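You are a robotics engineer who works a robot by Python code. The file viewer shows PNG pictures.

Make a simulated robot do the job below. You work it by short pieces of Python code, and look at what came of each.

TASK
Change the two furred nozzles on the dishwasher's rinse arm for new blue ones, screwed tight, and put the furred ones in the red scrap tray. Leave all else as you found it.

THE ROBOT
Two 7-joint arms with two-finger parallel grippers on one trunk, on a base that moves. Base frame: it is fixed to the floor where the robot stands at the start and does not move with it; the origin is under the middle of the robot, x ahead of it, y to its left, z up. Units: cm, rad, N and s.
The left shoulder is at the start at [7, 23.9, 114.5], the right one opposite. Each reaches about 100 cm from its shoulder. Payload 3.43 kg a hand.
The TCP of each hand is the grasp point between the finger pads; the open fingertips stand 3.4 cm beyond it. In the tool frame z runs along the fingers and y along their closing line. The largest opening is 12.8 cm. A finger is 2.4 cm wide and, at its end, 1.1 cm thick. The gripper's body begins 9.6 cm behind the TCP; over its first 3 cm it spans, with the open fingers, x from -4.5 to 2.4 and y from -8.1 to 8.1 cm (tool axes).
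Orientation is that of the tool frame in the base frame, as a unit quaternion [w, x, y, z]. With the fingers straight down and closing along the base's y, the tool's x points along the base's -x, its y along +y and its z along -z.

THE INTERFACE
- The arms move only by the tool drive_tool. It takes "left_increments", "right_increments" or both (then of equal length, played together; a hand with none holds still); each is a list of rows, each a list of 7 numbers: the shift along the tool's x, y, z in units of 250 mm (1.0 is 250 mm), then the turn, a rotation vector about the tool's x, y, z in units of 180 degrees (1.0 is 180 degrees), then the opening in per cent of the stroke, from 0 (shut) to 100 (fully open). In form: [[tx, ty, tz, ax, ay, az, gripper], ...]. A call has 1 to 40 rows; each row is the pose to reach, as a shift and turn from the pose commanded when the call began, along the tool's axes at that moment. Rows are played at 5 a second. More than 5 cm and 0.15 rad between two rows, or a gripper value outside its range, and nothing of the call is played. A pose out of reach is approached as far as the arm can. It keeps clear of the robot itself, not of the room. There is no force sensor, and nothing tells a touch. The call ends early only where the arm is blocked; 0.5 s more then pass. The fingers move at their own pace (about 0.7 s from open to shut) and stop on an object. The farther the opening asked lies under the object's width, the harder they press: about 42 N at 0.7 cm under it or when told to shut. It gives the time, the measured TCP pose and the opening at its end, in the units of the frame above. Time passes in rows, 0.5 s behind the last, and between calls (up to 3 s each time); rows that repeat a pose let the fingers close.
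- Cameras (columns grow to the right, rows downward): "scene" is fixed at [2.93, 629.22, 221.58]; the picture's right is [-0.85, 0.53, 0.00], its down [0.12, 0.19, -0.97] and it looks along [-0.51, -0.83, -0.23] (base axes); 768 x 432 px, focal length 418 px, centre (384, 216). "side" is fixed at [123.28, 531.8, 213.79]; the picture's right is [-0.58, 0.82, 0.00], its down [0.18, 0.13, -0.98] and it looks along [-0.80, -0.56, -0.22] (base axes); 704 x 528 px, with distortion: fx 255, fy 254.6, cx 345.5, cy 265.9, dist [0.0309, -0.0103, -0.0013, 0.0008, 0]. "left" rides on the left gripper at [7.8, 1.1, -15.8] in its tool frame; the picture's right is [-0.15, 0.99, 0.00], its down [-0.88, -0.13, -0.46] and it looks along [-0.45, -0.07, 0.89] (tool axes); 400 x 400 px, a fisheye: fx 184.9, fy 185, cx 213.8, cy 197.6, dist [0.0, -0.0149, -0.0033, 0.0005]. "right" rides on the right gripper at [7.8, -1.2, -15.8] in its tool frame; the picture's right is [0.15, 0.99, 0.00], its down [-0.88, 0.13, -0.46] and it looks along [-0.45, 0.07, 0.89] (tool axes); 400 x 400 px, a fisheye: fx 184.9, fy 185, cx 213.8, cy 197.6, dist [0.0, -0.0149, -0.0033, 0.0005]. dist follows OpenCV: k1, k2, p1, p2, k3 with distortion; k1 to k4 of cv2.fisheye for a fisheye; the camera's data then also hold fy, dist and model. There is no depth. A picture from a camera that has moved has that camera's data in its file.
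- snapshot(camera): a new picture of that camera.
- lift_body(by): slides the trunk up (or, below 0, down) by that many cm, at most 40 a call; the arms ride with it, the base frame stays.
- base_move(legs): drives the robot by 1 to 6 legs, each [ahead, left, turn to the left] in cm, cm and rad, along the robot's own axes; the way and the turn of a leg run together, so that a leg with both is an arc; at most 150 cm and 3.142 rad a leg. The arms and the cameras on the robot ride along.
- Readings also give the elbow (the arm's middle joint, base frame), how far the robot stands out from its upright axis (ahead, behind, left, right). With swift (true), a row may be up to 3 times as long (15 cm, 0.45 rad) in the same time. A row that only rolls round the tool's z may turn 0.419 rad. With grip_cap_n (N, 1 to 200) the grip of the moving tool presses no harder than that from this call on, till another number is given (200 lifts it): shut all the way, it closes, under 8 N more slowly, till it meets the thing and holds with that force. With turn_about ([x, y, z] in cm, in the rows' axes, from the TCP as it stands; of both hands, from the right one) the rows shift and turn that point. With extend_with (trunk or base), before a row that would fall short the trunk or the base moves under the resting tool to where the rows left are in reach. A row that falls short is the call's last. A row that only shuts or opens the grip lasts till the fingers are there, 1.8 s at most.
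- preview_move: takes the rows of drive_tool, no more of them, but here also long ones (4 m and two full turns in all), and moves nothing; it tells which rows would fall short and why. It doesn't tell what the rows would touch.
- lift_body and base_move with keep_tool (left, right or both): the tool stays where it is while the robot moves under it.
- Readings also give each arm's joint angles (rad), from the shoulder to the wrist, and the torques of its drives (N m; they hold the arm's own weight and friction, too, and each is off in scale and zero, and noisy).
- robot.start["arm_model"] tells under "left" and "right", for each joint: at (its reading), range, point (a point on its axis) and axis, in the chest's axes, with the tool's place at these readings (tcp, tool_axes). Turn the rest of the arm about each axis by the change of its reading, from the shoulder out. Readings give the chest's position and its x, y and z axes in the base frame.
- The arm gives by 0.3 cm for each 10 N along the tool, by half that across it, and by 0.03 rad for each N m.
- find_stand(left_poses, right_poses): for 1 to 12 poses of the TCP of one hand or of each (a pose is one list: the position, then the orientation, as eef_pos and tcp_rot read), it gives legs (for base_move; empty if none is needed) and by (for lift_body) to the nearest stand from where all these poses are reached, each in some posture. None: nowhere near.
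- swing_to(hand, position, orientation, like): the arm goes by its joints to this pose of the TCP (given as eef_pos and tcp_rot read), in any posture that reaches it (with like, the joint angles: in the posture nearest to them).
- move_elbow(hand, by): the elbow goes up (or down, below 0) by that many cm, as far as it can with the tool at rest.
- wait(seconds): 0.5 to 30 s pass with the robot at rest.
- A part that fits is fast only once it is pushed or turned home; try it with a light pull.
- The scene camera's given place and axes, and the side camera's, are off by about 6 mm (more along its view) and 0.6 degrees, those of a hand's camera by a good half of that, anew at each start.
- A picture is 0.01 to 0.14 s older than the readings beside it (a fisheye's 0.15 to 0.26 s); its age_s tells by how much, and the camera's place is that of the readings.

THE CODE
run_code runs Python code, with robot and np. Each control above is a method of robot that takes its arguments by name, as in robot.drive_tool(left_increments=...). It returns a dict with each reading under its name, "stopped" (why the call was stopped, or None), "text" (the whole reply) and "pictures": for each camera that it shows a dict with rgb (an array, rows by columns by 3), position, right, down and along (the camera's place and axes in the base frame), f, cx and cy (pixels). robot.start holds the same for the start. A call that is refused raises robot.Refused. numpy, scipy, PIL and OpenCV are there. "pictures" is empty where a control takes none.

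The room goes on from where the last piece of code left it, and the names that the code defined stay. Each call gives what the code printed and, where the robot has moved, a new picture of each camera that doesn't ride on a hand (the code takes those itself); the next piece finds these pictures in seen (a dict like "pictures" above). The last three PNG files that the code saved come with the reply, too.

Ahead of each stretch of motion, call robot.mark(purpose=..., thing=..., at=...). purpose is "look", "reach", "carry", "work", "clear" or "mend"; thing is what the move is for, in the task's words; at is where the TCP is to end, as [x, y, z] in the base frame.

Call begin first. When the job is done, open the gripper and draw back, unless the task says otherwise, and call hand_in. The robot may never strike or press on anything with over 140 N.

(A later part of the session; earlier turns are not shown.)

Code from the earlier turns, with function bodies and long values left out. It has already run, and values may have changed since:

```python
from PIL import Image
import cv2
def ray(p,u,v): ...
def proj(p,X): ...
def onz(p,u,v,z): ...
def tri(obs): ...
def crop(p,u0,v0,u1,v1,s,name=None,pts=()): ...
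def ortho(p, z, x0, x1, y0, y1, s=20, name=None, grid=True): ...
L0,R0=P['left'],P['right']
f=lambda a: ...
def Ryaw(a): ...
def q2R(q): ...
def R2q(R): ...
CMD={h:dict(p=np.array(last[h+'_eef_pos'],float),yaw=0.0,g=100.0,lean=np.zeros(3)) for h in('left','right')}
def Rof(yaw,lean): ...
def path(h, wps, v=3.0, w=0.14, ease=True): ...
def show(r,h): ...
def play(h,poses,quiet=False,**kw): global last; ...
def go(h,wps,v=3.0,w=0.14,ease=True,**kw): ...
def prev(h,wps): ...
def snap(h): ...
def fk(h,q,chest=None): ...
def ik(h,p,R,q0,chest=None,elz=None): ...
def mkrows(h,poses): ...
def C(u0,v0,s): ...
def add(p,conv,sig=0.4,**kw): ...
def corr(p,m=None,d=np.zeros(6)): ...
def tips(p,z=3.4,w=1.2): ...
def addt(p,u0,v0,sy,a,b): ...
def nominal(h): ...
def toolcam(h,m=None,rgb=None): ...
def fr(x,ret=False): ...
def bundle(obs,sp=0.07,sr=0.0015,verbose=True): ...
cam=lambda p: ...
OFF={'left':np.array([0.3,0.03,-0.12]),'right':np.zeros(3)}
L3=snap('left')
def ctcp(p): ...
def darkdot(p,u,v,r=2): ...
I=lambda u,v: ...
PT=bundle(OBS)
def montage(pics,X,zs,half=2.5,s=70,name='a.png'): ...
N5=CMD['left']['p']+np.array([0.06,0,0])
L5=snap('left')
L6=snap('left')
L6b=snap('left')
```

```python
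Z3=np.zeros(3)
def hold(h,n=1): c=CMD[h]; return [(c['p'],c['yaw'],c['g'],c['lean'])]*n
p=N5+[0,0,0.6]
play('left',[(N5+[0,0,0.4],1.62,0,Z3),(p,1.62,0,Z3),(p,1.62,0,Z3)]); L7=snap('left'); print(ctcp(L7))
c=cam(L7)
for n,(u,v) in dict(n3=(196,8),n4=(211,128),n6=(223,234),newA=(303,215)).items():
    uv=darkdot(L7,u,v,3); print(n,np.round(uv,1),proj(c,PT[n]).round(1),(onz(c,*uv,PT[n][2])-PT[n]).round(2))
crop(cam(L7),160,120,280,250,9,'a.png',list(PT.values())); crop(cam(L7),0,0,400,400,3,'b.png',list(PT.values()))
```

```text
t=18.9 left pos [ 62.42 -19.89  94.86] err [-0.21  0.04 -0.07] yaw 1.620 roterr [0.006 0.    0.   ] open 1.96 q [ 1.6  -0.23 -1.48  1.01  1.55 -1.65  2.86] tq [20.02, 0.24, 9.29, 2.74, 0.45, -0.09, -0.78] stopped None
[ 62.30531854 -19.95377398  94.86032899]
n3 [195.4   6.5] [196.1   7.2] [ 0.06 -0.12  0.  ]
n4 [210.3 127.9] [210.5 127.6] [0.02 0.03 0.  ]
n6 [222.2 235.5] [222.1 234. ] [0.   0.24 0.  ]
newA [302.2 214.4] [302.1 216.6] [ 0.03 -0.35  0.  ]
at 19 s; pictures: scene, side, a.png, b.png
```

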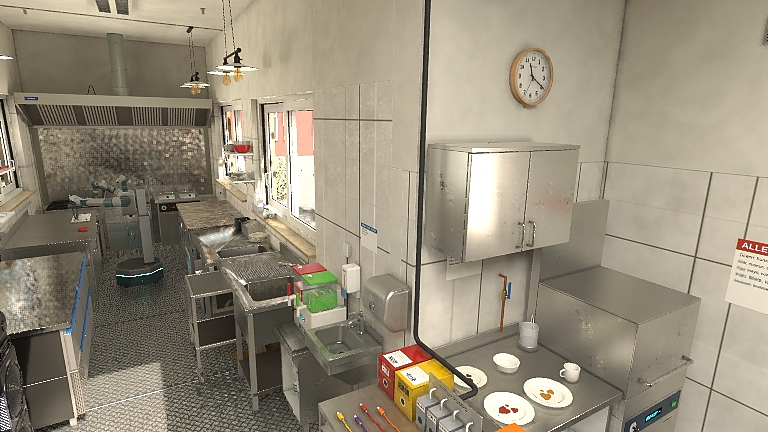

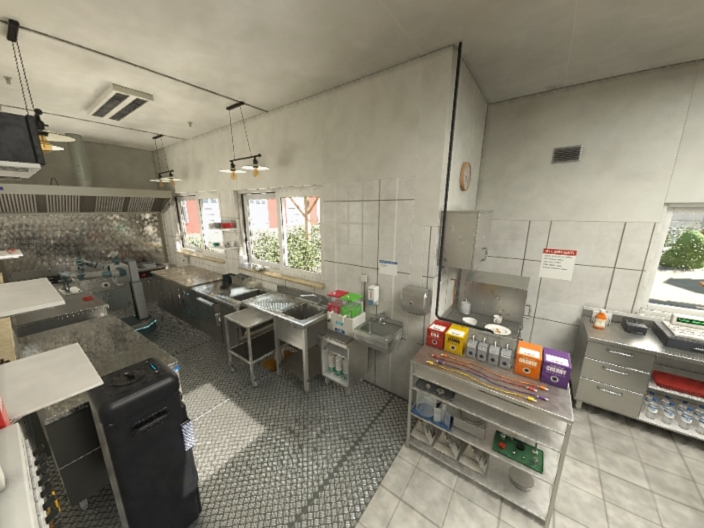

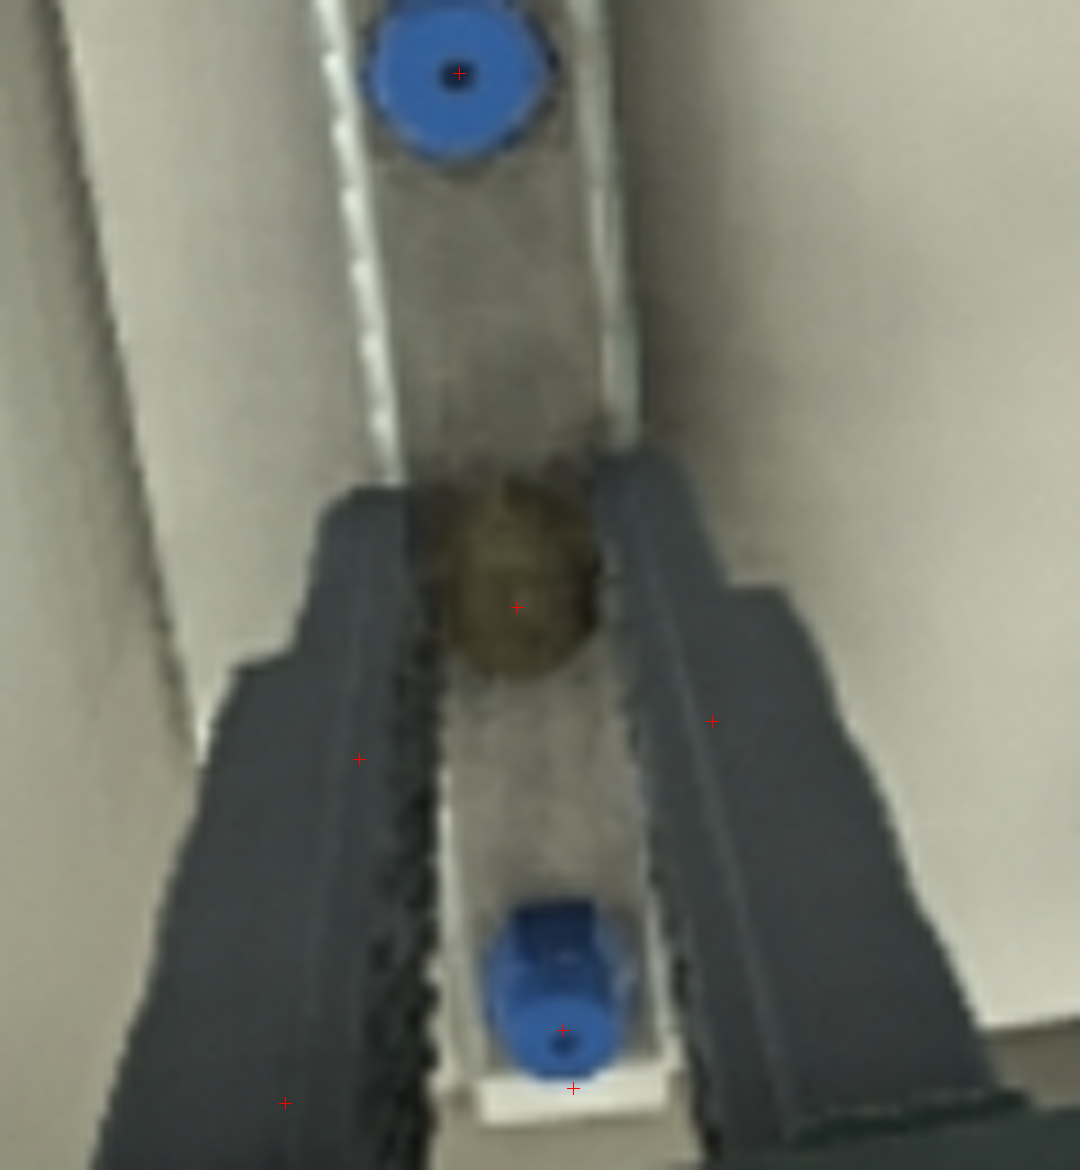

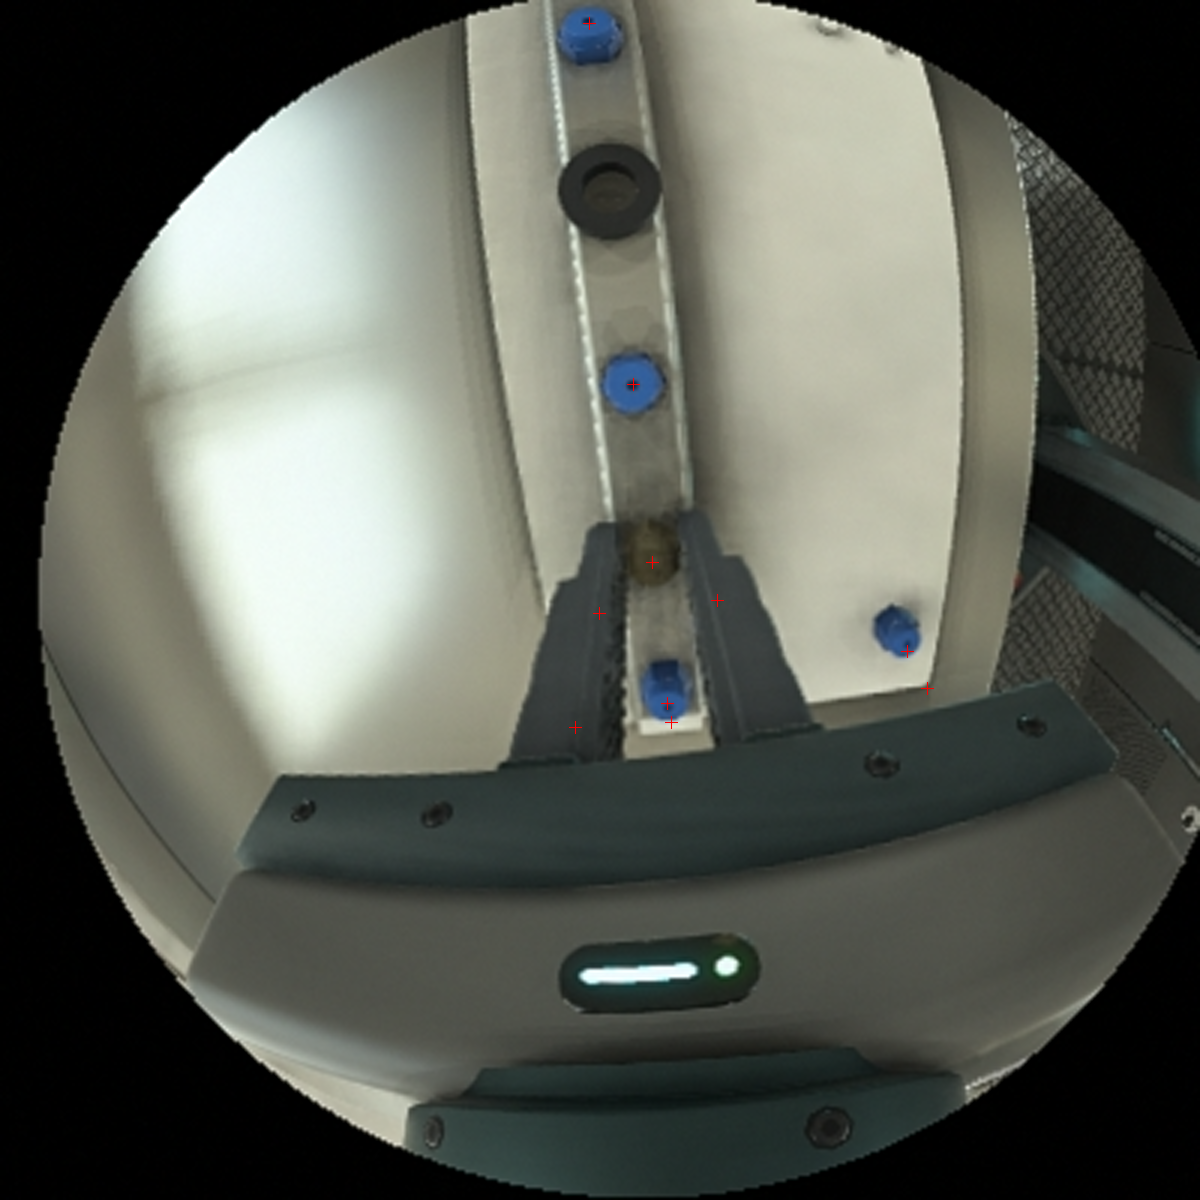

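```python
def seq(h,segs):
    # chain several eased paths into one list of rows
    keep=dict(CMD[h]); out=[]
    for s in segs:
        if s=='hold': ps=hold(h)
        elif isinstance(s,dict) and list(s)==['g']: c=CMD[h]; ps=[(c['p'],c['yaw'],s['g'],c['lean'])]
        else:
            s=s if isinstance(s,list) else [s]; ps=path(h,s)
        out+=ps; p,y,g,l=ps[-1]; CMD[h]=dict(p=np.array(p),yaw=y,g=g,lean=np.array(l))
    CMD[h]=keep; return out
F=np.pi/3
ps=seq('left',[dict(p=N5+[0,0,0.17],n=1),dict(g=24),dict(yaw=1.62-5*F,w=0.4),dict(g=0)])
play('left',ps); L8=snap('left'); print(ctcp(L8))
ps=seq('left',[dict(p=N5+[0,0,0.37],yaw=1.62,w=0.36),dict(p=N5+[0,0,0.8],n=2),'hold'])
play('left',ps); L9=snap('left'); print(ctcp(L9))
def armchk(p,names=('n3','n4','n6')):
    c=cam(p)
    for n in names:
        pr=proj(c,PT[n]); uv=darkdot(p,*pr,3); print(n,np.round(uv,1),pr.round(1),(onz(c,*uv,PT[n][2])-PT[n]).round(2))
armchk(L9)
Image.fromarray(np.hstack([crop(cam(p),180,120,260,250,8,None,list(PT.values())) for p in(L8,L9)])).save('a.png')
```

```text
t=23.3 left pos [ 62.5  -19.71  94.51] err [-0.13  0.22  0.01] yaw -3.616 roterr [0.004 0.001 0.004] open 1.96 q [ 1.6  -0.23 -1.5   1.01  1.56 -1.64 -2.37] tq [20.85, 0.1, 9.29, 3.67, 0.48, -0.09, -0.65] stopped None
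[ 62.27060622 -19.96049195  94.5701717 ]
t=27.3 left pos [ 62.54 -19.88  95.06] err [-0.09  0.05 -0.07] yaw 1.620 roterr [ 0.008  0.003 -0.004] open 1.96 q [ 1.62 -0.23 -1.52  1.    1.58 -1.64  2.85] tq [19.13, 0.0, 8.53, 2.39, 0.42, -0.28, -0.78] stopped None
[ 62.39946765 -19.90318589  95.111287  ]
n3 [194.5   7.5] [196.5   7.6] [ 0.19 -0.05  0.  ]
n4 [209.9 127.8] [211.3 126.7] [0.14 0.09 0.  ]
n6 [225.9 227.7] [222.9 232.1] [-0.4 -0.6  0. ]
at 27 s; pictures: scene, side, a.png
```

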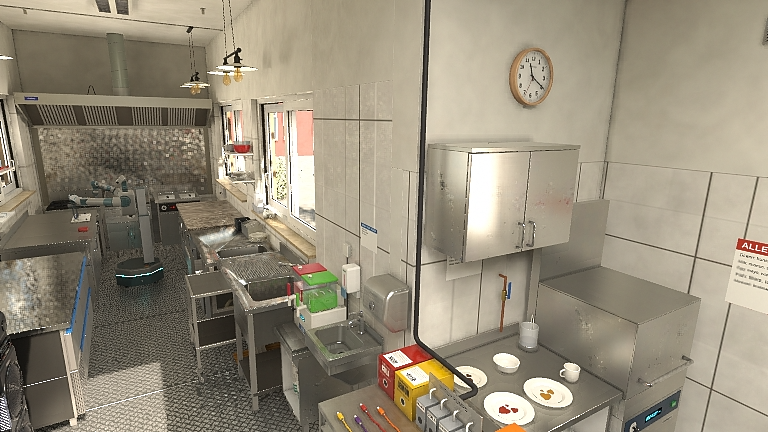

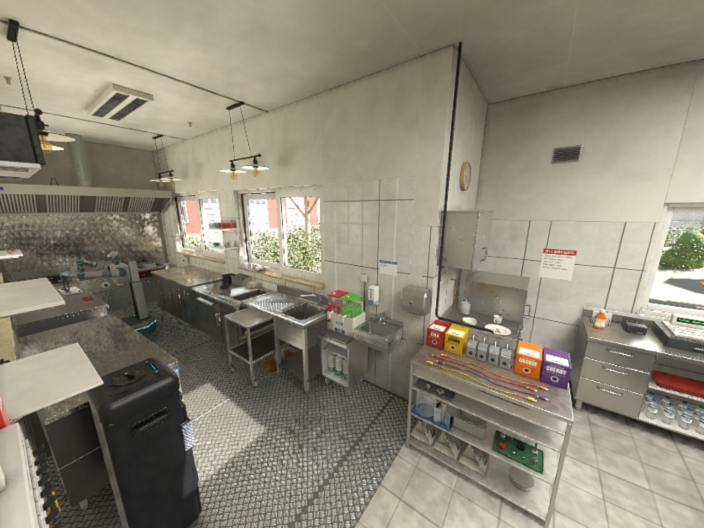

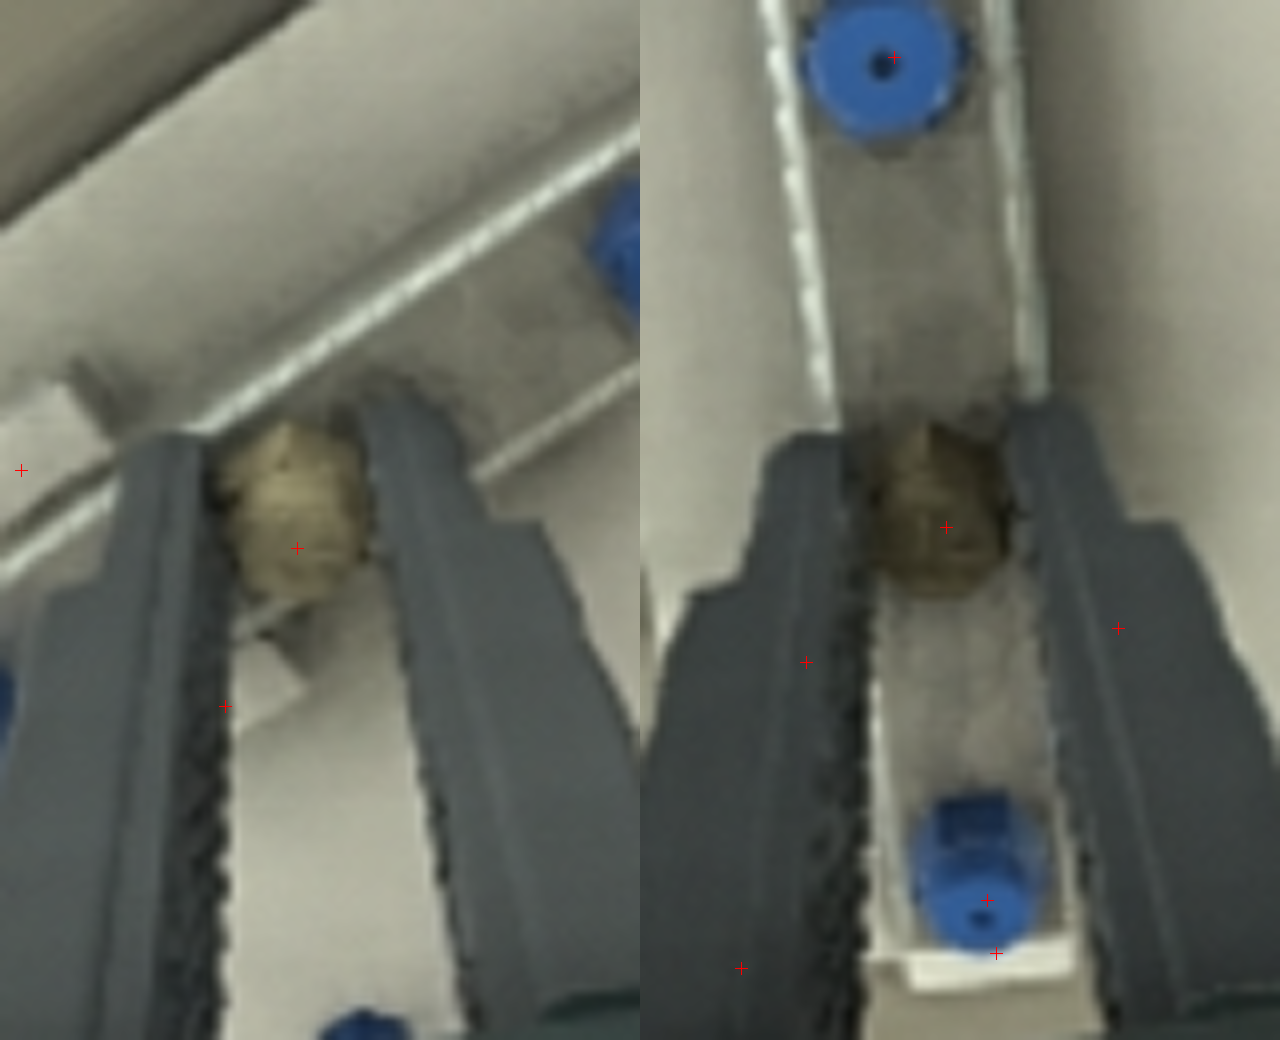

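```python
L9b=snap('left')
def dot2(p,u,v):
    # subpixel dark dot near (u,v)
    g=cv2.GaussianBlur(p['rgb'][...,2].astype(np.float32),(0,0),0.7); g2=cv2.GaussianBlur(p['rgb'][...,2].astype(np.float32),(0,0),1.6)
    d=g-g2; u0,v0=int(round(u)),int(round(v)); w=d[v0-2:v0+3,u0-2:u0+3]; j,i=np.unravel_index(w.argmin(),w.shape); u0+=i-2; v0+=j-2
    fx=(d[v0,u0-1]-d[v0,u0+1])/(2*(d[v0,u0-1]-2*d[v0,u0]+d[v0,u0+1])); fy=(d[v0-1,u0]-d[v0+1,u0])/(2*(d[v0-1,u0]-2*d[v0,u0]+d[v0+1,u0]))
    return u0+fx,v0+fy
def edgev(p,u0,u1,v0,v1):
    g=p['rgb'][v0:v1,u0:u1].astype(float).mean((1,2)); d=-np.diff(g); k=d.argmax(); s=slice(max(k-1,0),k+2)
    return v0+.5+(np.arange(len(d))[s]*d[s]).sum()/d[s].sum()
for nm,p,g in(('L6',L6,[(191.6,6.7),(209,128),(223,235),(304,214)]),('L7',L7,[(195.4,6.5),(210.3,128),(222,235.5),(302,214.4)]),('L9',L9,[(194.5,7.5),(210,128),(222,234),(302,213.5)]),('L9b',L9b,[(194.5,7.5),(210,128),(222,234),(302,213.5)])):
    D=np.array([dot2(p,*x) for x in g]); print(nm,D.round(2).tolist(),'n3-n6',np.linalg.norm(D[0]-D[2]).round(2),'blockedge',round(edgev(p,219,227,241,250),2),'n6-edge',round(edgev(p,219,227,241,250)-D[2,1],2))
Image.fromarray(np.hstack([crop(p,200,160,245,255,11) for p in(L6,L7,L9b)])).save('a.png')
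```

```text
L6 [[191.56, 6.74], [208.99, 128.06], [223.06, 235.24], [304.13, 213.99]] n3-n6 230.66 blockedge 244.36 n6-edge 9.12
L7 [[195.38, 6.57], [210.28, 127.96], [222.14, 235.57], [302.11, 214.44]] n3-n6 230.56 blockedge 243.42 n6-edge 7.85
L9 [[194.42, 7.51], [209.88, 127.75], [222.2, 234.43], [301.42, 213.46]] n3-n6 228.61 blockedge 242.45 n6-edge 8.02
L9b [[194.44, 7.51], [209.88, 127.77], [222.2, 234.43], [301.49, 213.54]] n3-n6 228.62 blockedge 242.45 n6-edge 8.02
at 27 s; pictures: a.png
```

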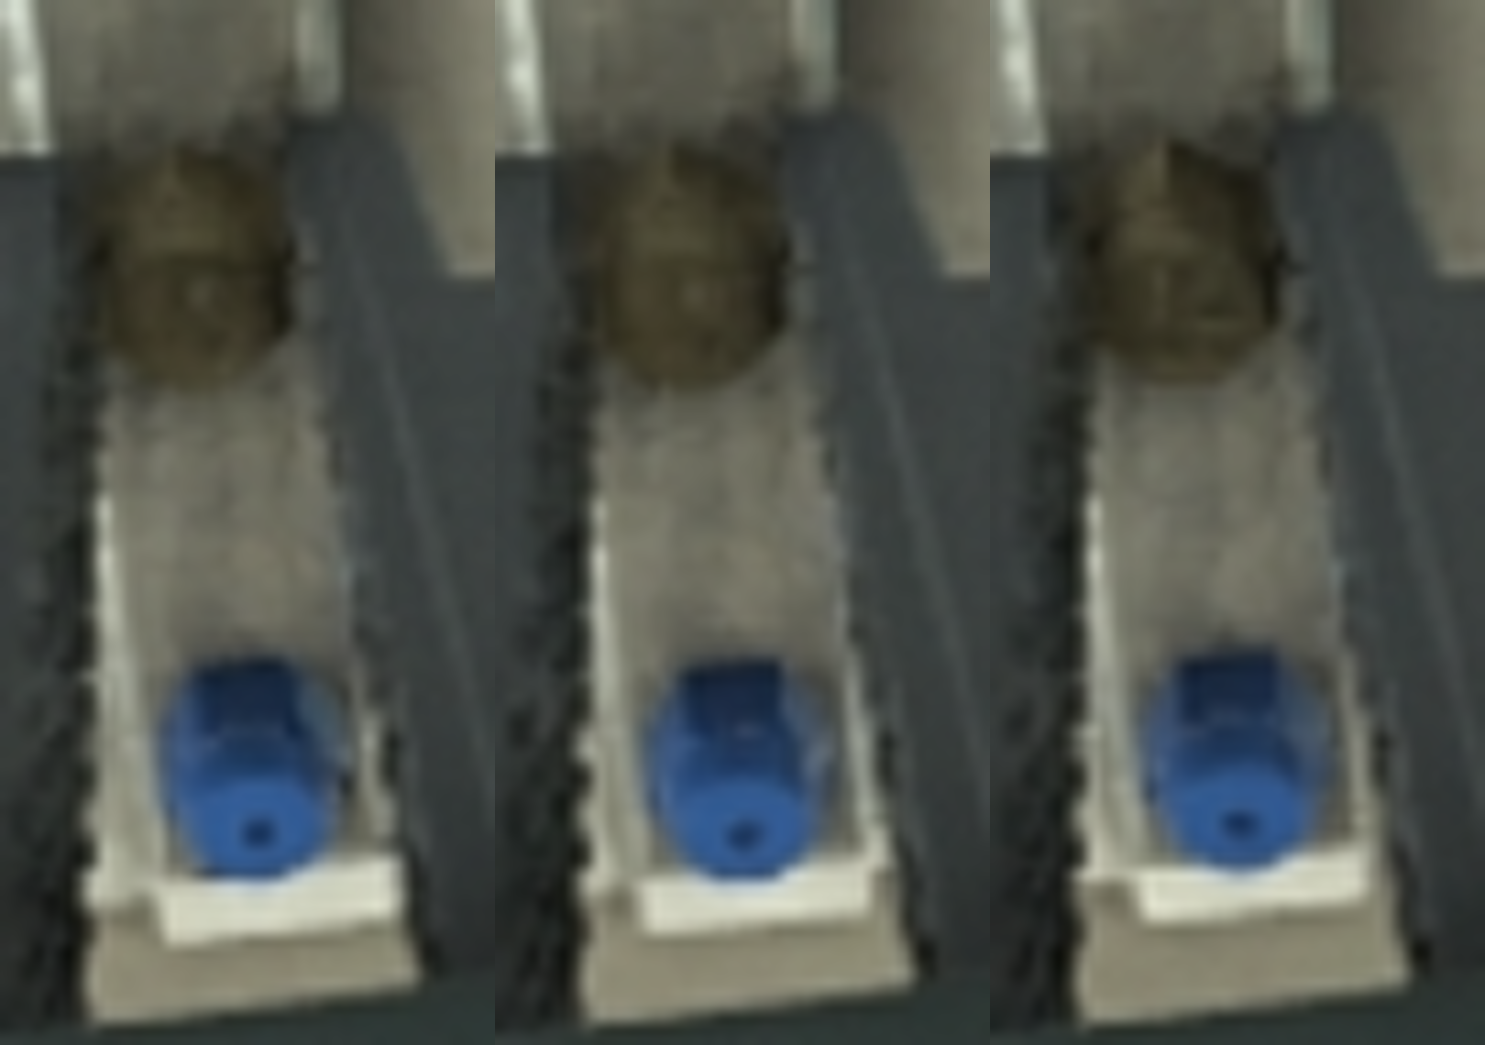

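```python
def stroke_out(h,N,z0,dz,ytop,pull=0.5):
    ps=seq(h,[dict(p=N+[0,0,z0],n=1),dict(g=24),dict(yaw=ytop-5*F,w=0.4),dict(g=0),dict(p=N+[0,0,z0+dz],yaw=ytop,w=0.38),dict(p=N+[0,0,z0+dz+pull],n=2),'hold'])
    print(len(ps)); return play(h,ps)
stroke_out('left',N5,0.36,0.18,1.62); L10=snap('left'); print(ctcp(L10))
def chkL(p):
    D=np.array([dot2(p,*x) for x in [(194.5,8.5),(210,128),(222,233),(301,212.5)]]); e=edgev(p,219,227,238,248)
    print(D.round(2).tolist(),'n3-n6',np.linalg.norm(D[0]-D[2]).round(2),'blockedge',round(e,2),'n6-edge',round(e-D[2,1],2))
chkL(L10)
Image.fromarray(np.hstack([crop(p,200,160,245,255,11) for p in(L6,L9,L10)])).save('a.png')
```

```text
36
t=35.5 left pos [ 62.58 -19.83  95.25] err [-0.05  0.1  -0.12] yaw 1.620 roterr [0.008 0.    0.   ] open 1.96 q [ 1.61 -0.23 -1.49  1.01  1.56 -1.65  2.86] tq [19.84, -0.82, 9.42, 4.64, 0.62, 0.04, -0.78] stopped None
[ 62.36112727 -19.92516928  95.26121298]
[[194.19, 7.57], [209.61, 125.95], [222.22, 232.06], [301.29, 212.66]] n3-n6 226.23 blockedge 241.38 n6-edge 9.33
at 35 s; pictures: scene, side, a.png
```

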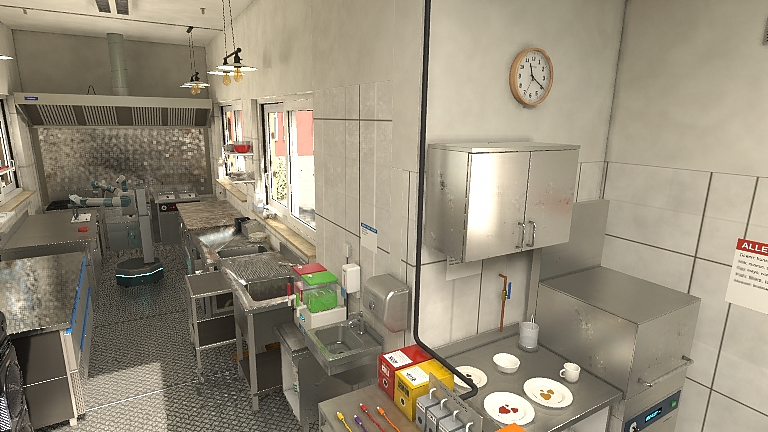

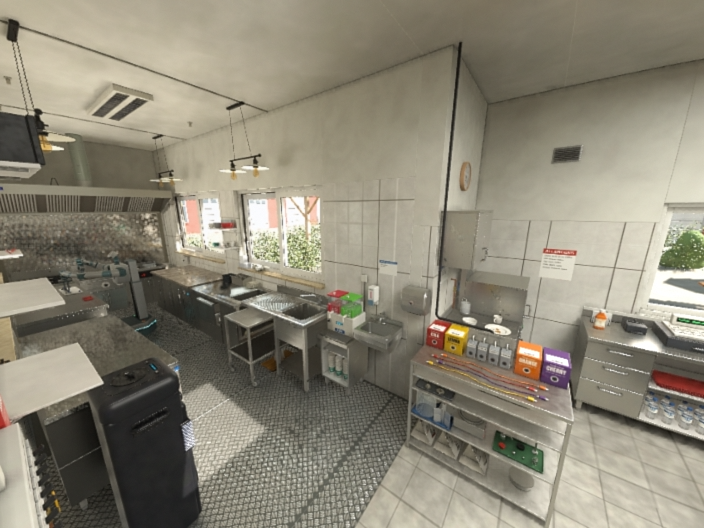

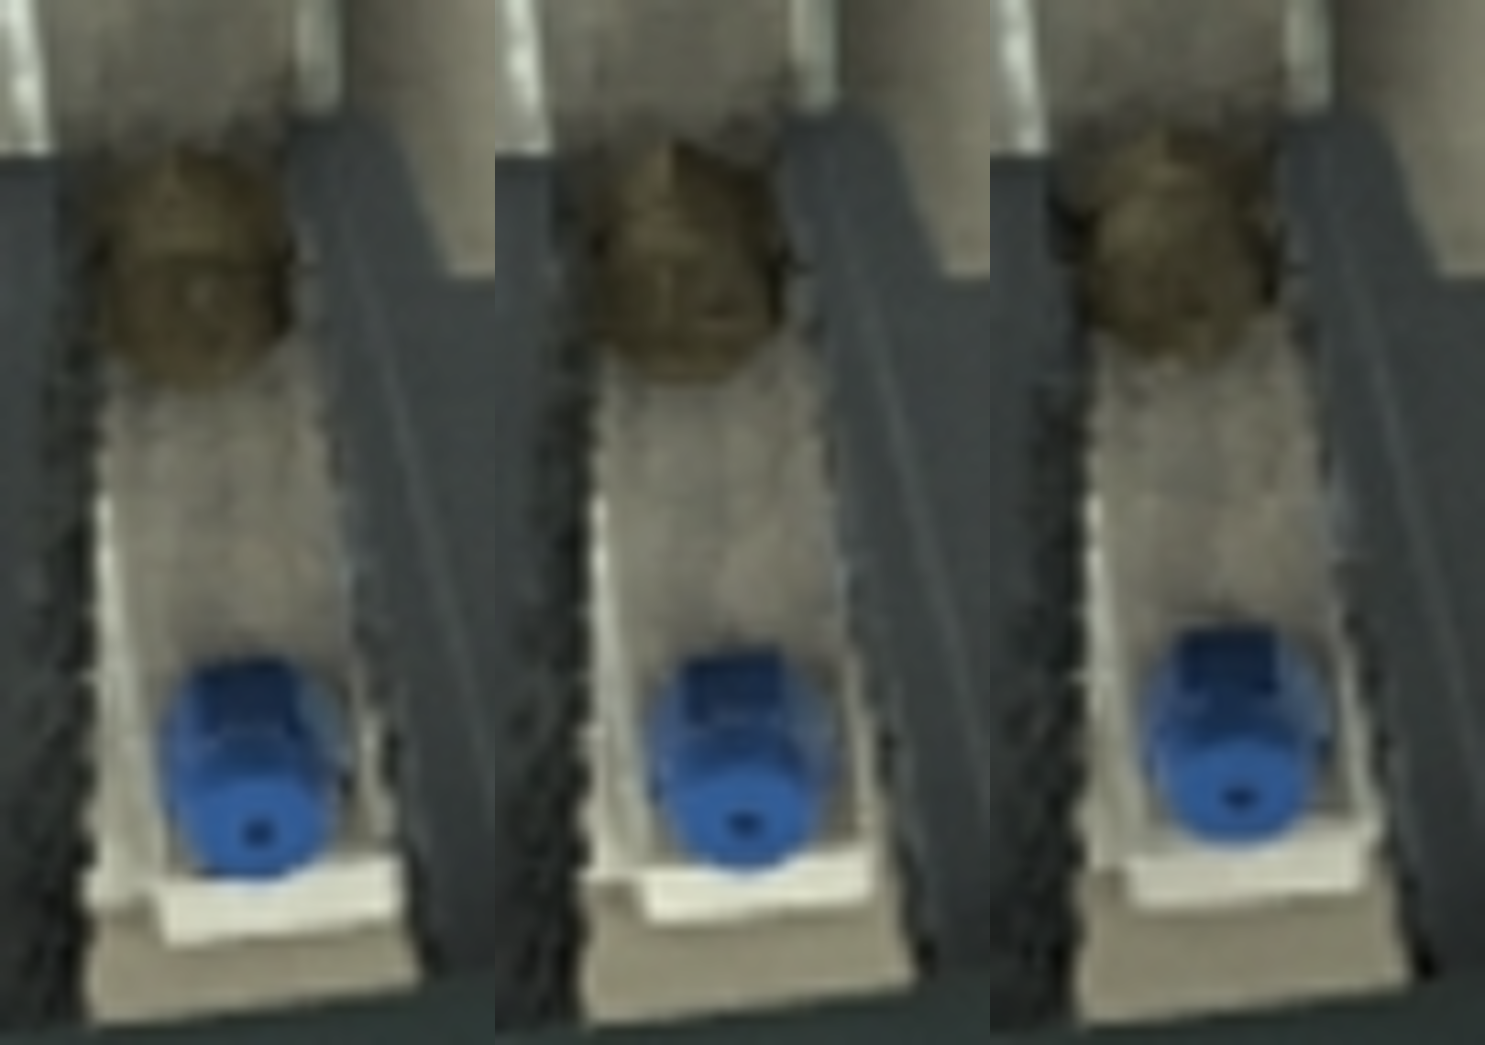

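```python
def stroke_out(h,N,z0,dz,ytop,pull=0.55,shift=(0,0,0)):
    M=N+np.array(shift)
    ps=seq(h,[dict(p=N+[0,0,z0],n=1),dict(g=24),dict(p=M+[0,0,z0],yaw=ytop-5*F,w=0.4),dict(g=0),dict(p=M+[0,0,z0+dz],yaw=ytop,w=0.38),dict(p=M+[0,0,z0+dz+pull],n=2),'hold'])
    play(h,ps); return M
N5=stroke_out('left',N5,0.46,0.14,1.62,shift=(0,-0.08,0)); L11=snap('left'); print(ctcp(L11))
def chkL(p):
    c=cam(p); D=np.array([dot2(p,*(proj(c,PT[n])+o)) for n,o in (('n3',(-1.5,0)),('n4',(-1,0)),('n6',(0,1)),('newA',(0,-2)))]); v=int(proj(c,PT['be'])[1]); e=edgev(p,219,227,v,v+9)
    print(D.round(2).tolist(),'n3-n6',np.linalg.norm(D[0]-D[2]).round(2),'blockedge',round(e,2),'n6-edge',round(e-D[2,1],2))
chkL(L11)
Image.fromarray(np.hstack([crop(p,200,160,245,255,11) for p in(L9,L10,L11)])).save('a.png')
```

```text
t=43.6 left pos [ 62.27 -19.91  95.56] err [-0.36  0.1   0.08] yaw 1.620 roterr [ 0.006  0.    -0.001] open 1.96 q [ 1.6  -0.23 -1.48  1.01  1.55 -1.66  2.86] tq [19.44, 0.94, 7.69, 2.17, 0.49, -0.34, -0.83] stopped None
[ 62.19671526 -19.97952846  95.51061968]
[[194.66, 9.65], [209.59, 127.67], [221.82, 231.51], [299.91, 212.99]] n3-n6 223.52 blockedge 240.94 n6-edge 9.43
at 44 s; pictures: scene, side, a.png
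```

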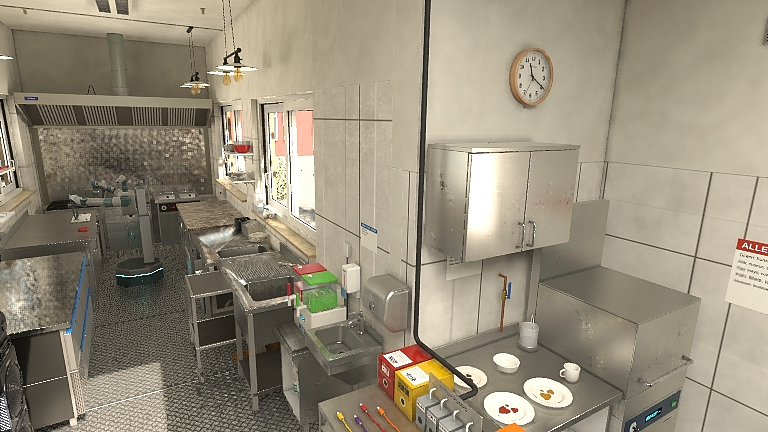

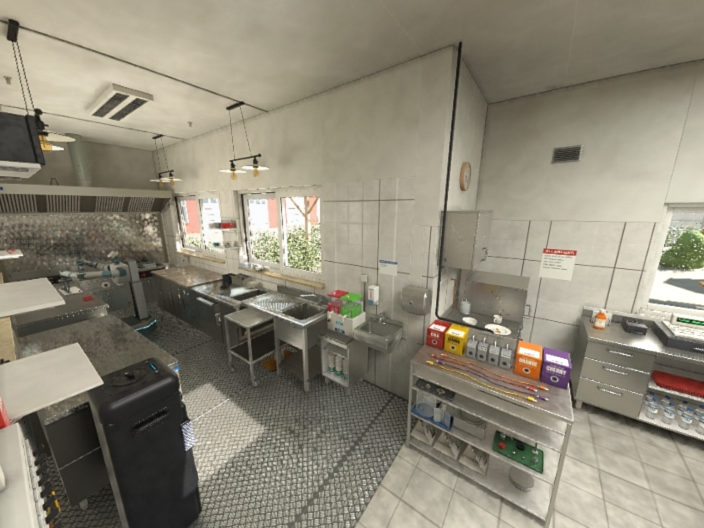

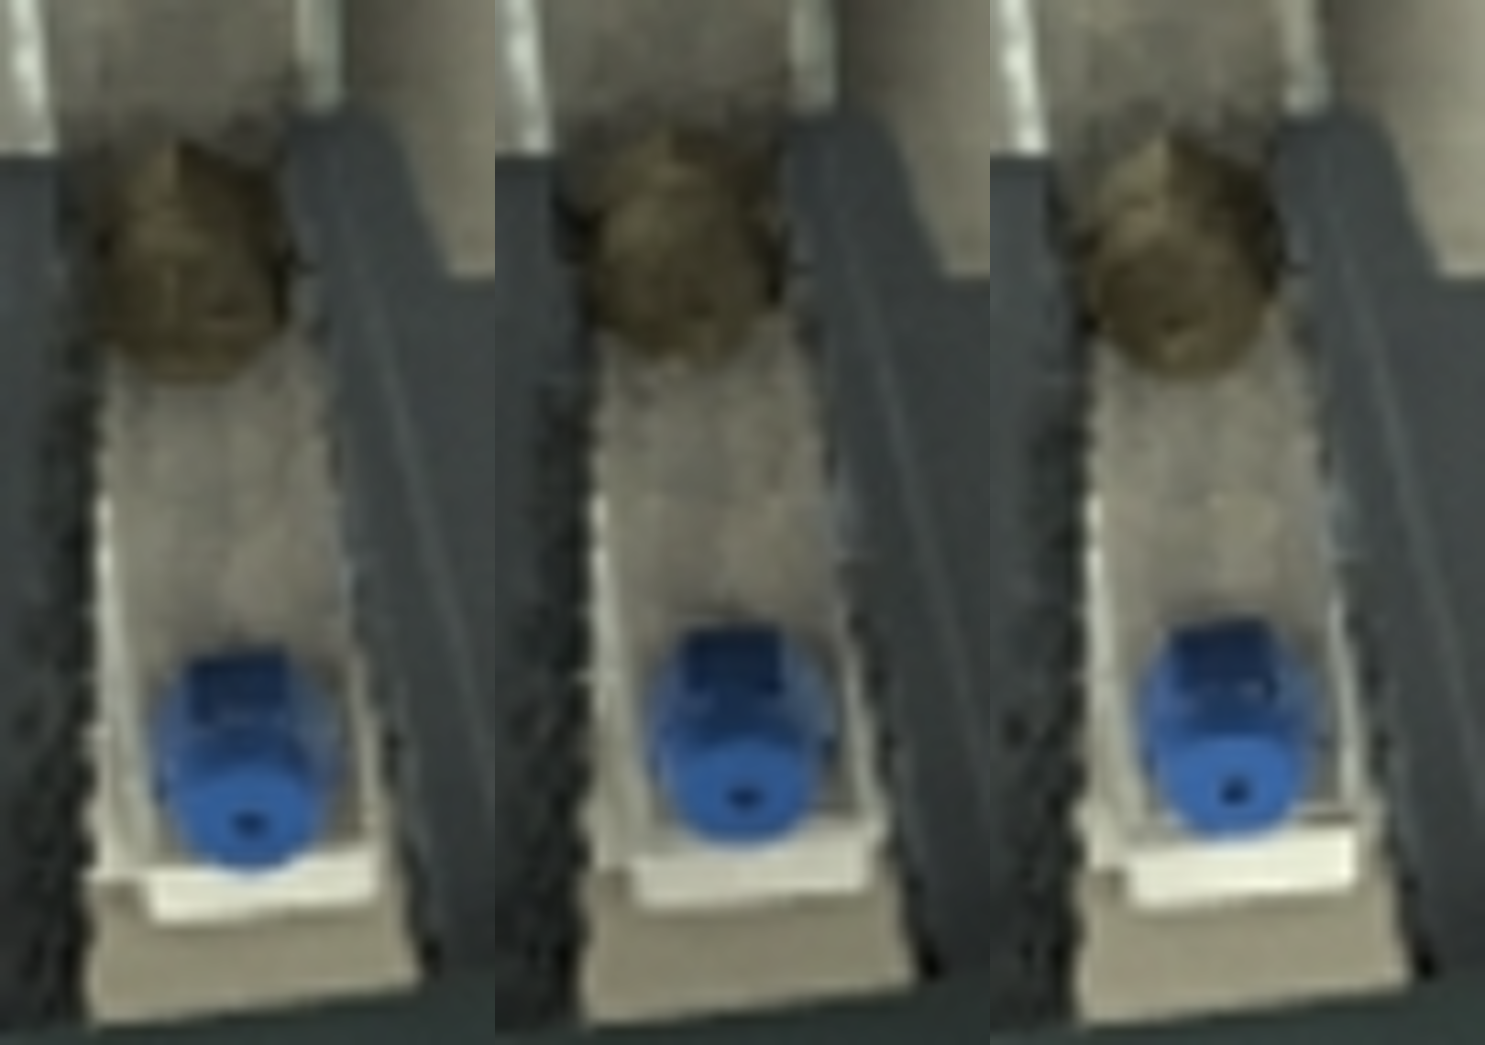

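```python
for p in(L6,L7,L9,L10,L11): c=cam(p); print(np.linalg.norm(proj(c,PT['n3'])-proj(c,PT['n6'])).round(2),end=' ')
robot.mark(purpose='carry',thing='furred nozzle (left one) to the red scrap tray',at=[52,36,93])
play('left',seq('left',[dict(p=N5+[0,0,2.0],n=2),'hold'])); L12=snap('left'); print(ctcp(L12)); chkL(L12)
c=cam(L12);print(np.linalg.norm(proj(c,PT['n3'])-proj(c,PT['n6'])).round(2))
Image.fromarray(np.hstack([crop(p,195,145,250,255,11) for p in(L11,L12)])).save('a.png')
# tray
crop(L0,345,75,400,130,16,'b.png'); crop(L5,10,230,65,285,16,'c.png')
```

```text
230.97 228.25 226.09 224.65 222.16 t=44.3 left pos [ 62.34 -19.91  96.45] err [-0.29  0.1   0.12] yaw 1.620 roterr [ 0.006  0.    -0.003] open 1.96 q [ 1.62 -0.23 -1.47  1.    1.56 -1.67  2.86] tq [18.18, 0.67, 8.47, 3.59, 0.3, -0.24, -0.75] stopped None
[ 62.31782123 -19.90665452  96.38544922]
[[195.71, 13.12], [209.97, 126.82], [221.71, 227.36], [297.87, 209.97]] n3-n6 215.81 blockedge 237.31 n6-edge 9.95
214.33
at 44 s; pictures: scene, side, a.png, b.png, c.png
```

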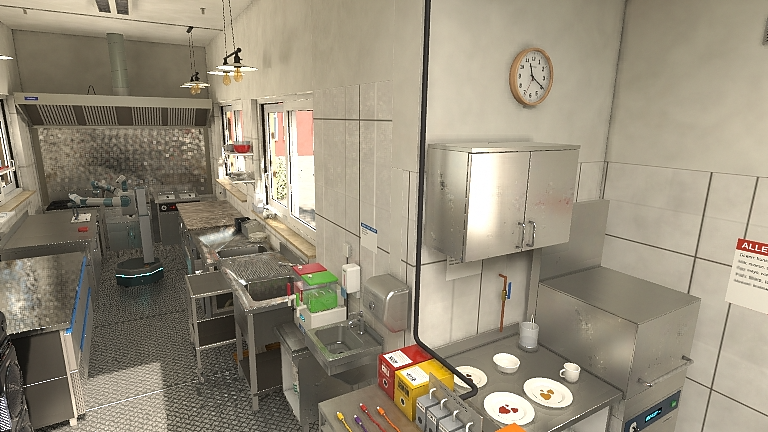

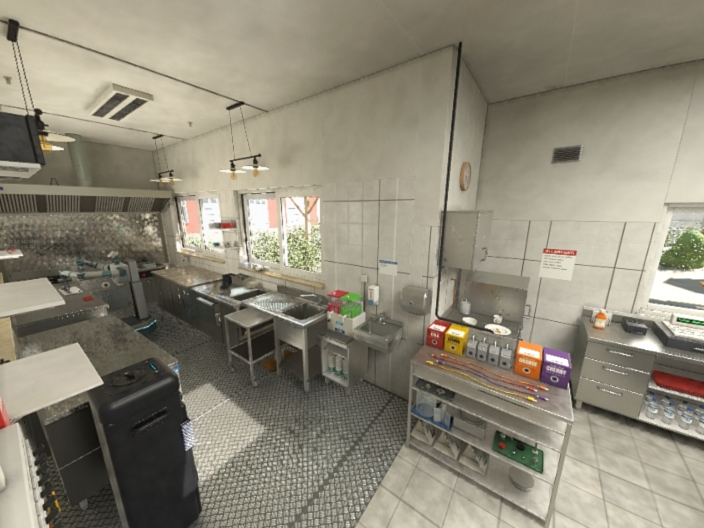

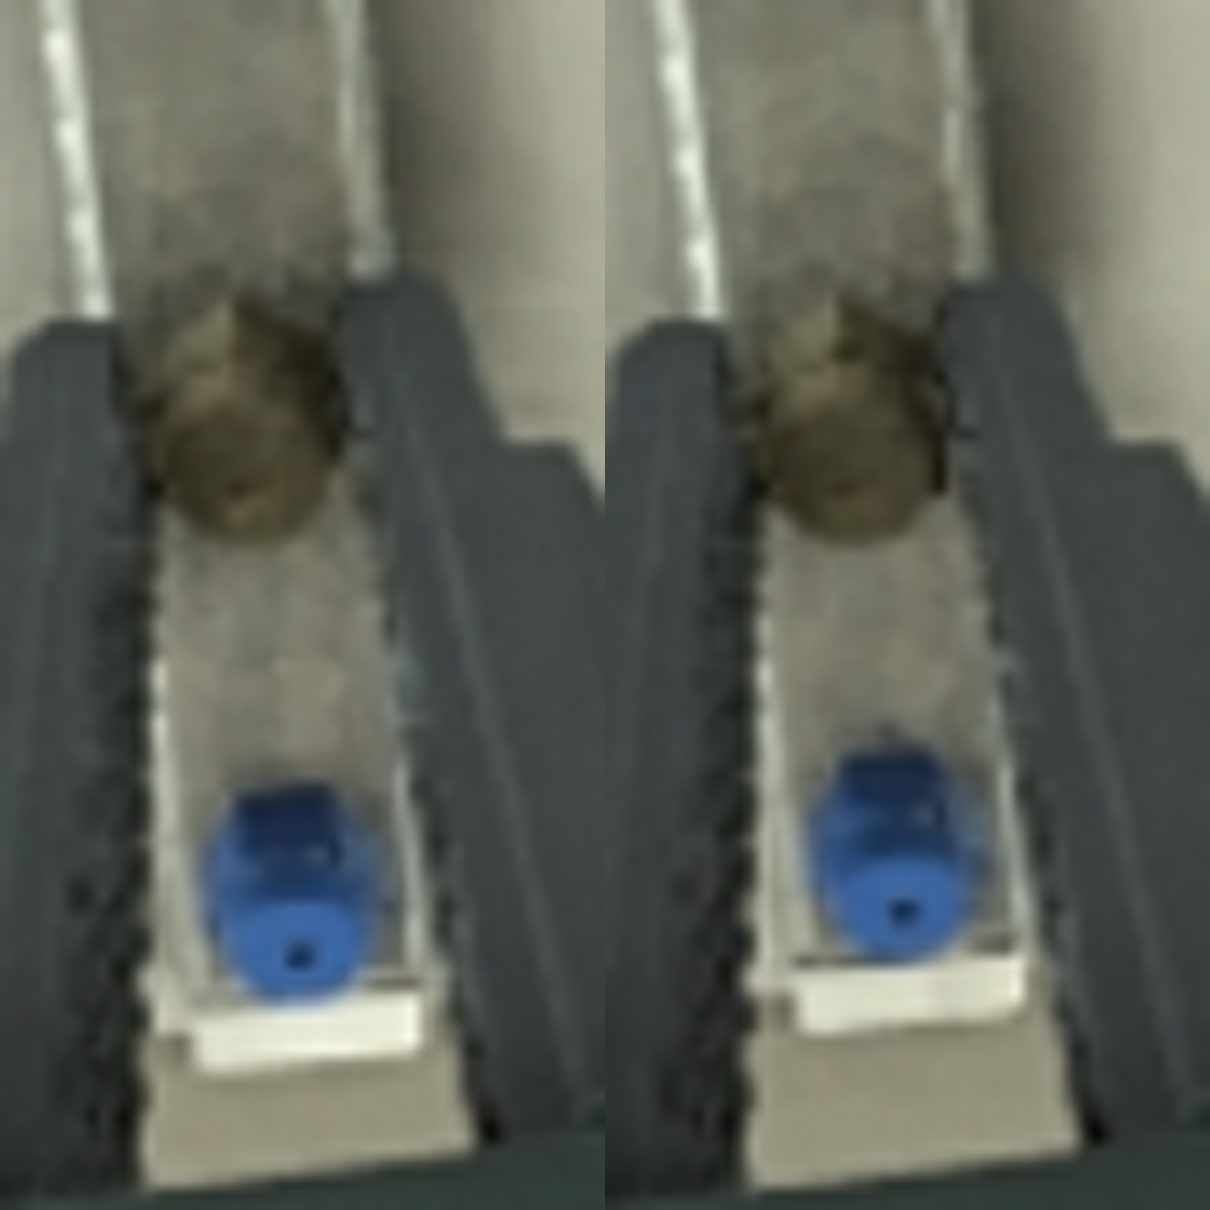

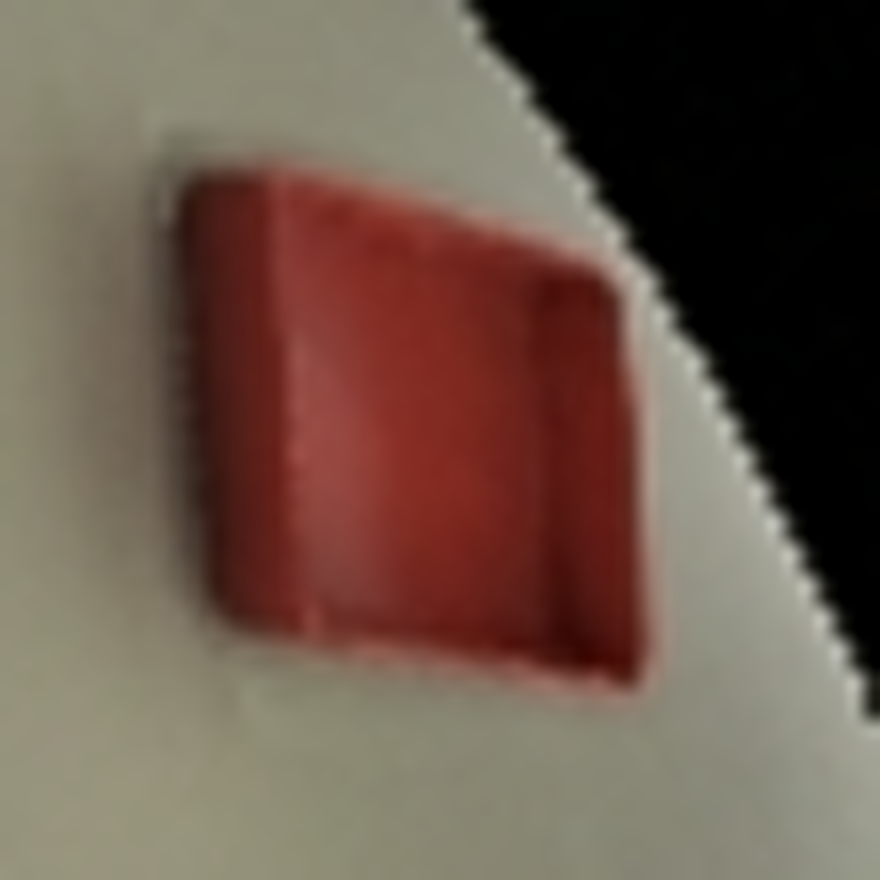

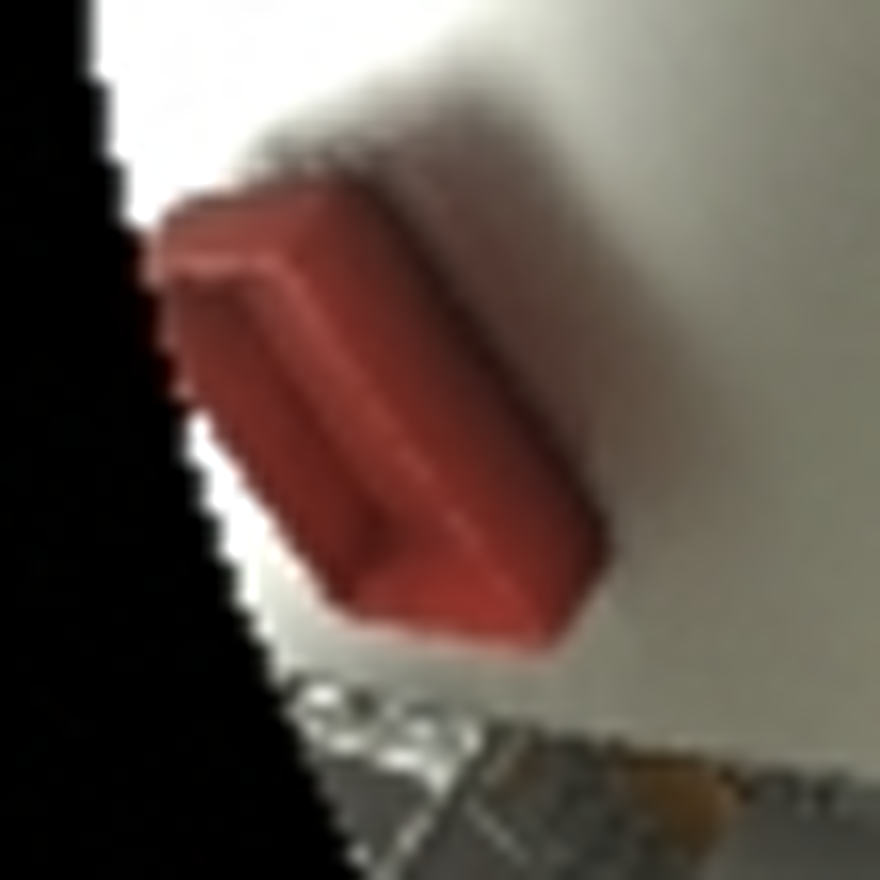

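```python
a=C(345,75,16); b=C(10,230,16)
for l,m in(((268,165),(548,655)),((305,640),(275,262)),((615,268),(340,612)),((648,695),(145,262)),((185,185),(612,545)),((220,615),(345,178))):
    X,e=tri([(cam(L0),*a(*l)),(cam(L5),*b(*m))]); print(X.round(1),e)
print([onz(cam(L0),*a(*l),90.5).round(1) for l in((268,165),(305,640),(615,268),(648,695))])
prev('left',[dict(p=[62,-18,100]),dict(p=[52,30,99],yaw=0.0),dict(p=[52,35,93])])
```

```text
[48.3 30.6 90.8] [array([0.22, 0.38]), array([0.37, 0.23])]
[56.8 30.6 90.7] [array([0.14, 0.36]), array([0.31, 0.25])]
[48.2 41.9 90.6] [array([0.07, 0.23]), array([0.19, 0.17])]
[56.5 42.8 89.6] [array([-0.69, -1.16]), array([-0.94, -0.45])]
[48.6 30.8 88. ] [array([-0.05, -0.01]), array([0.  , 0.04])]
[56.7 30.7 88.3] [array([0.29, 0.62]), array([0.55, 0.39])]
[array([48.2, 30.8, 90.5]), array([56.8, 30.7, 90.5]), array([48.2, 41.9, 90.5]), array([56.8, 42.1, 90.5])]
every row is in reach
at 44 s; pictures: scene, side
```

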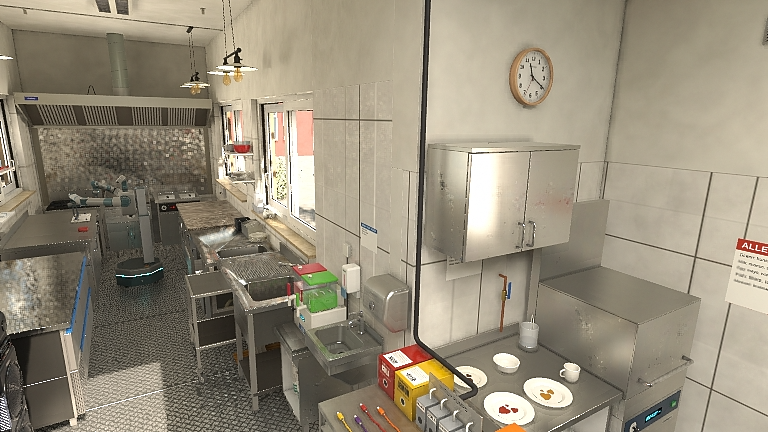

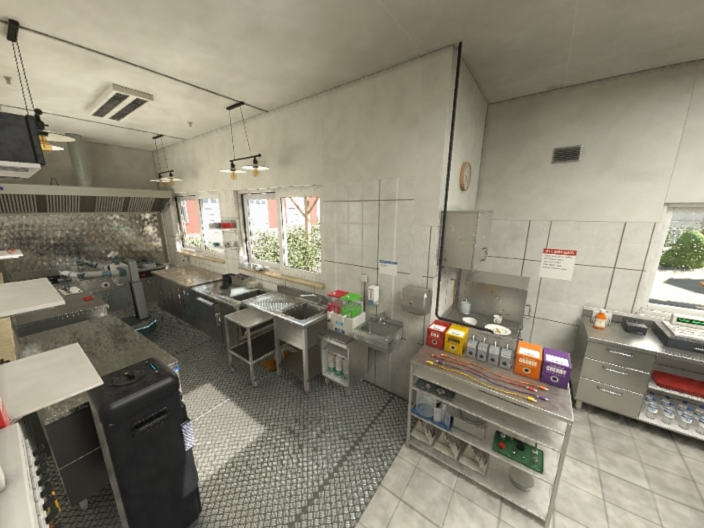

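```python
robot.mark(purpose='carry',thing='furred nozzle (left one) to the red scrap tray',at=[52.5,38.2,92.6])
o=OFF['left']
go('left',[dict(p=N5+[-0.2,0.5,4.0],v=1.6),dict(p=[61,-14,100],yaw=1.5,v=3.5),dict(p=[54,26,100],yaw=1.2,v=4.6),dict(p=np.array([52.5,36.5,98])+o,v=3.5),dict(p=np.array([52.5,38.2,96])+o,v=1.5)])
L13=snap('left'); print(ctcp(L13))
TR=[[48.3,30.7,90.7],[56.8,30.7,90.7],[48.3,42,90.7],[56.8,42,90.7]]
crop(cam(L13),130,70,300,250,6,'a.png',TR)
```

```text
t=49.1 left pos [52.58 38.07 95.77] err [-0.22 -0.16 -0.11] yaw 1.200 roterr [-0.001  0.004  0.005] open 1.96 q [ 1.54  1.13 -1.39  1.99  1.63 -1.72  2.07] tq [12.25, 0.13, 9.98, 2.24, 0.09, -0.14, -0.76] stopped None
[52.4030677  37.98882813 96.05390849]
at 49 s; pictures: scene, side, a.png
```

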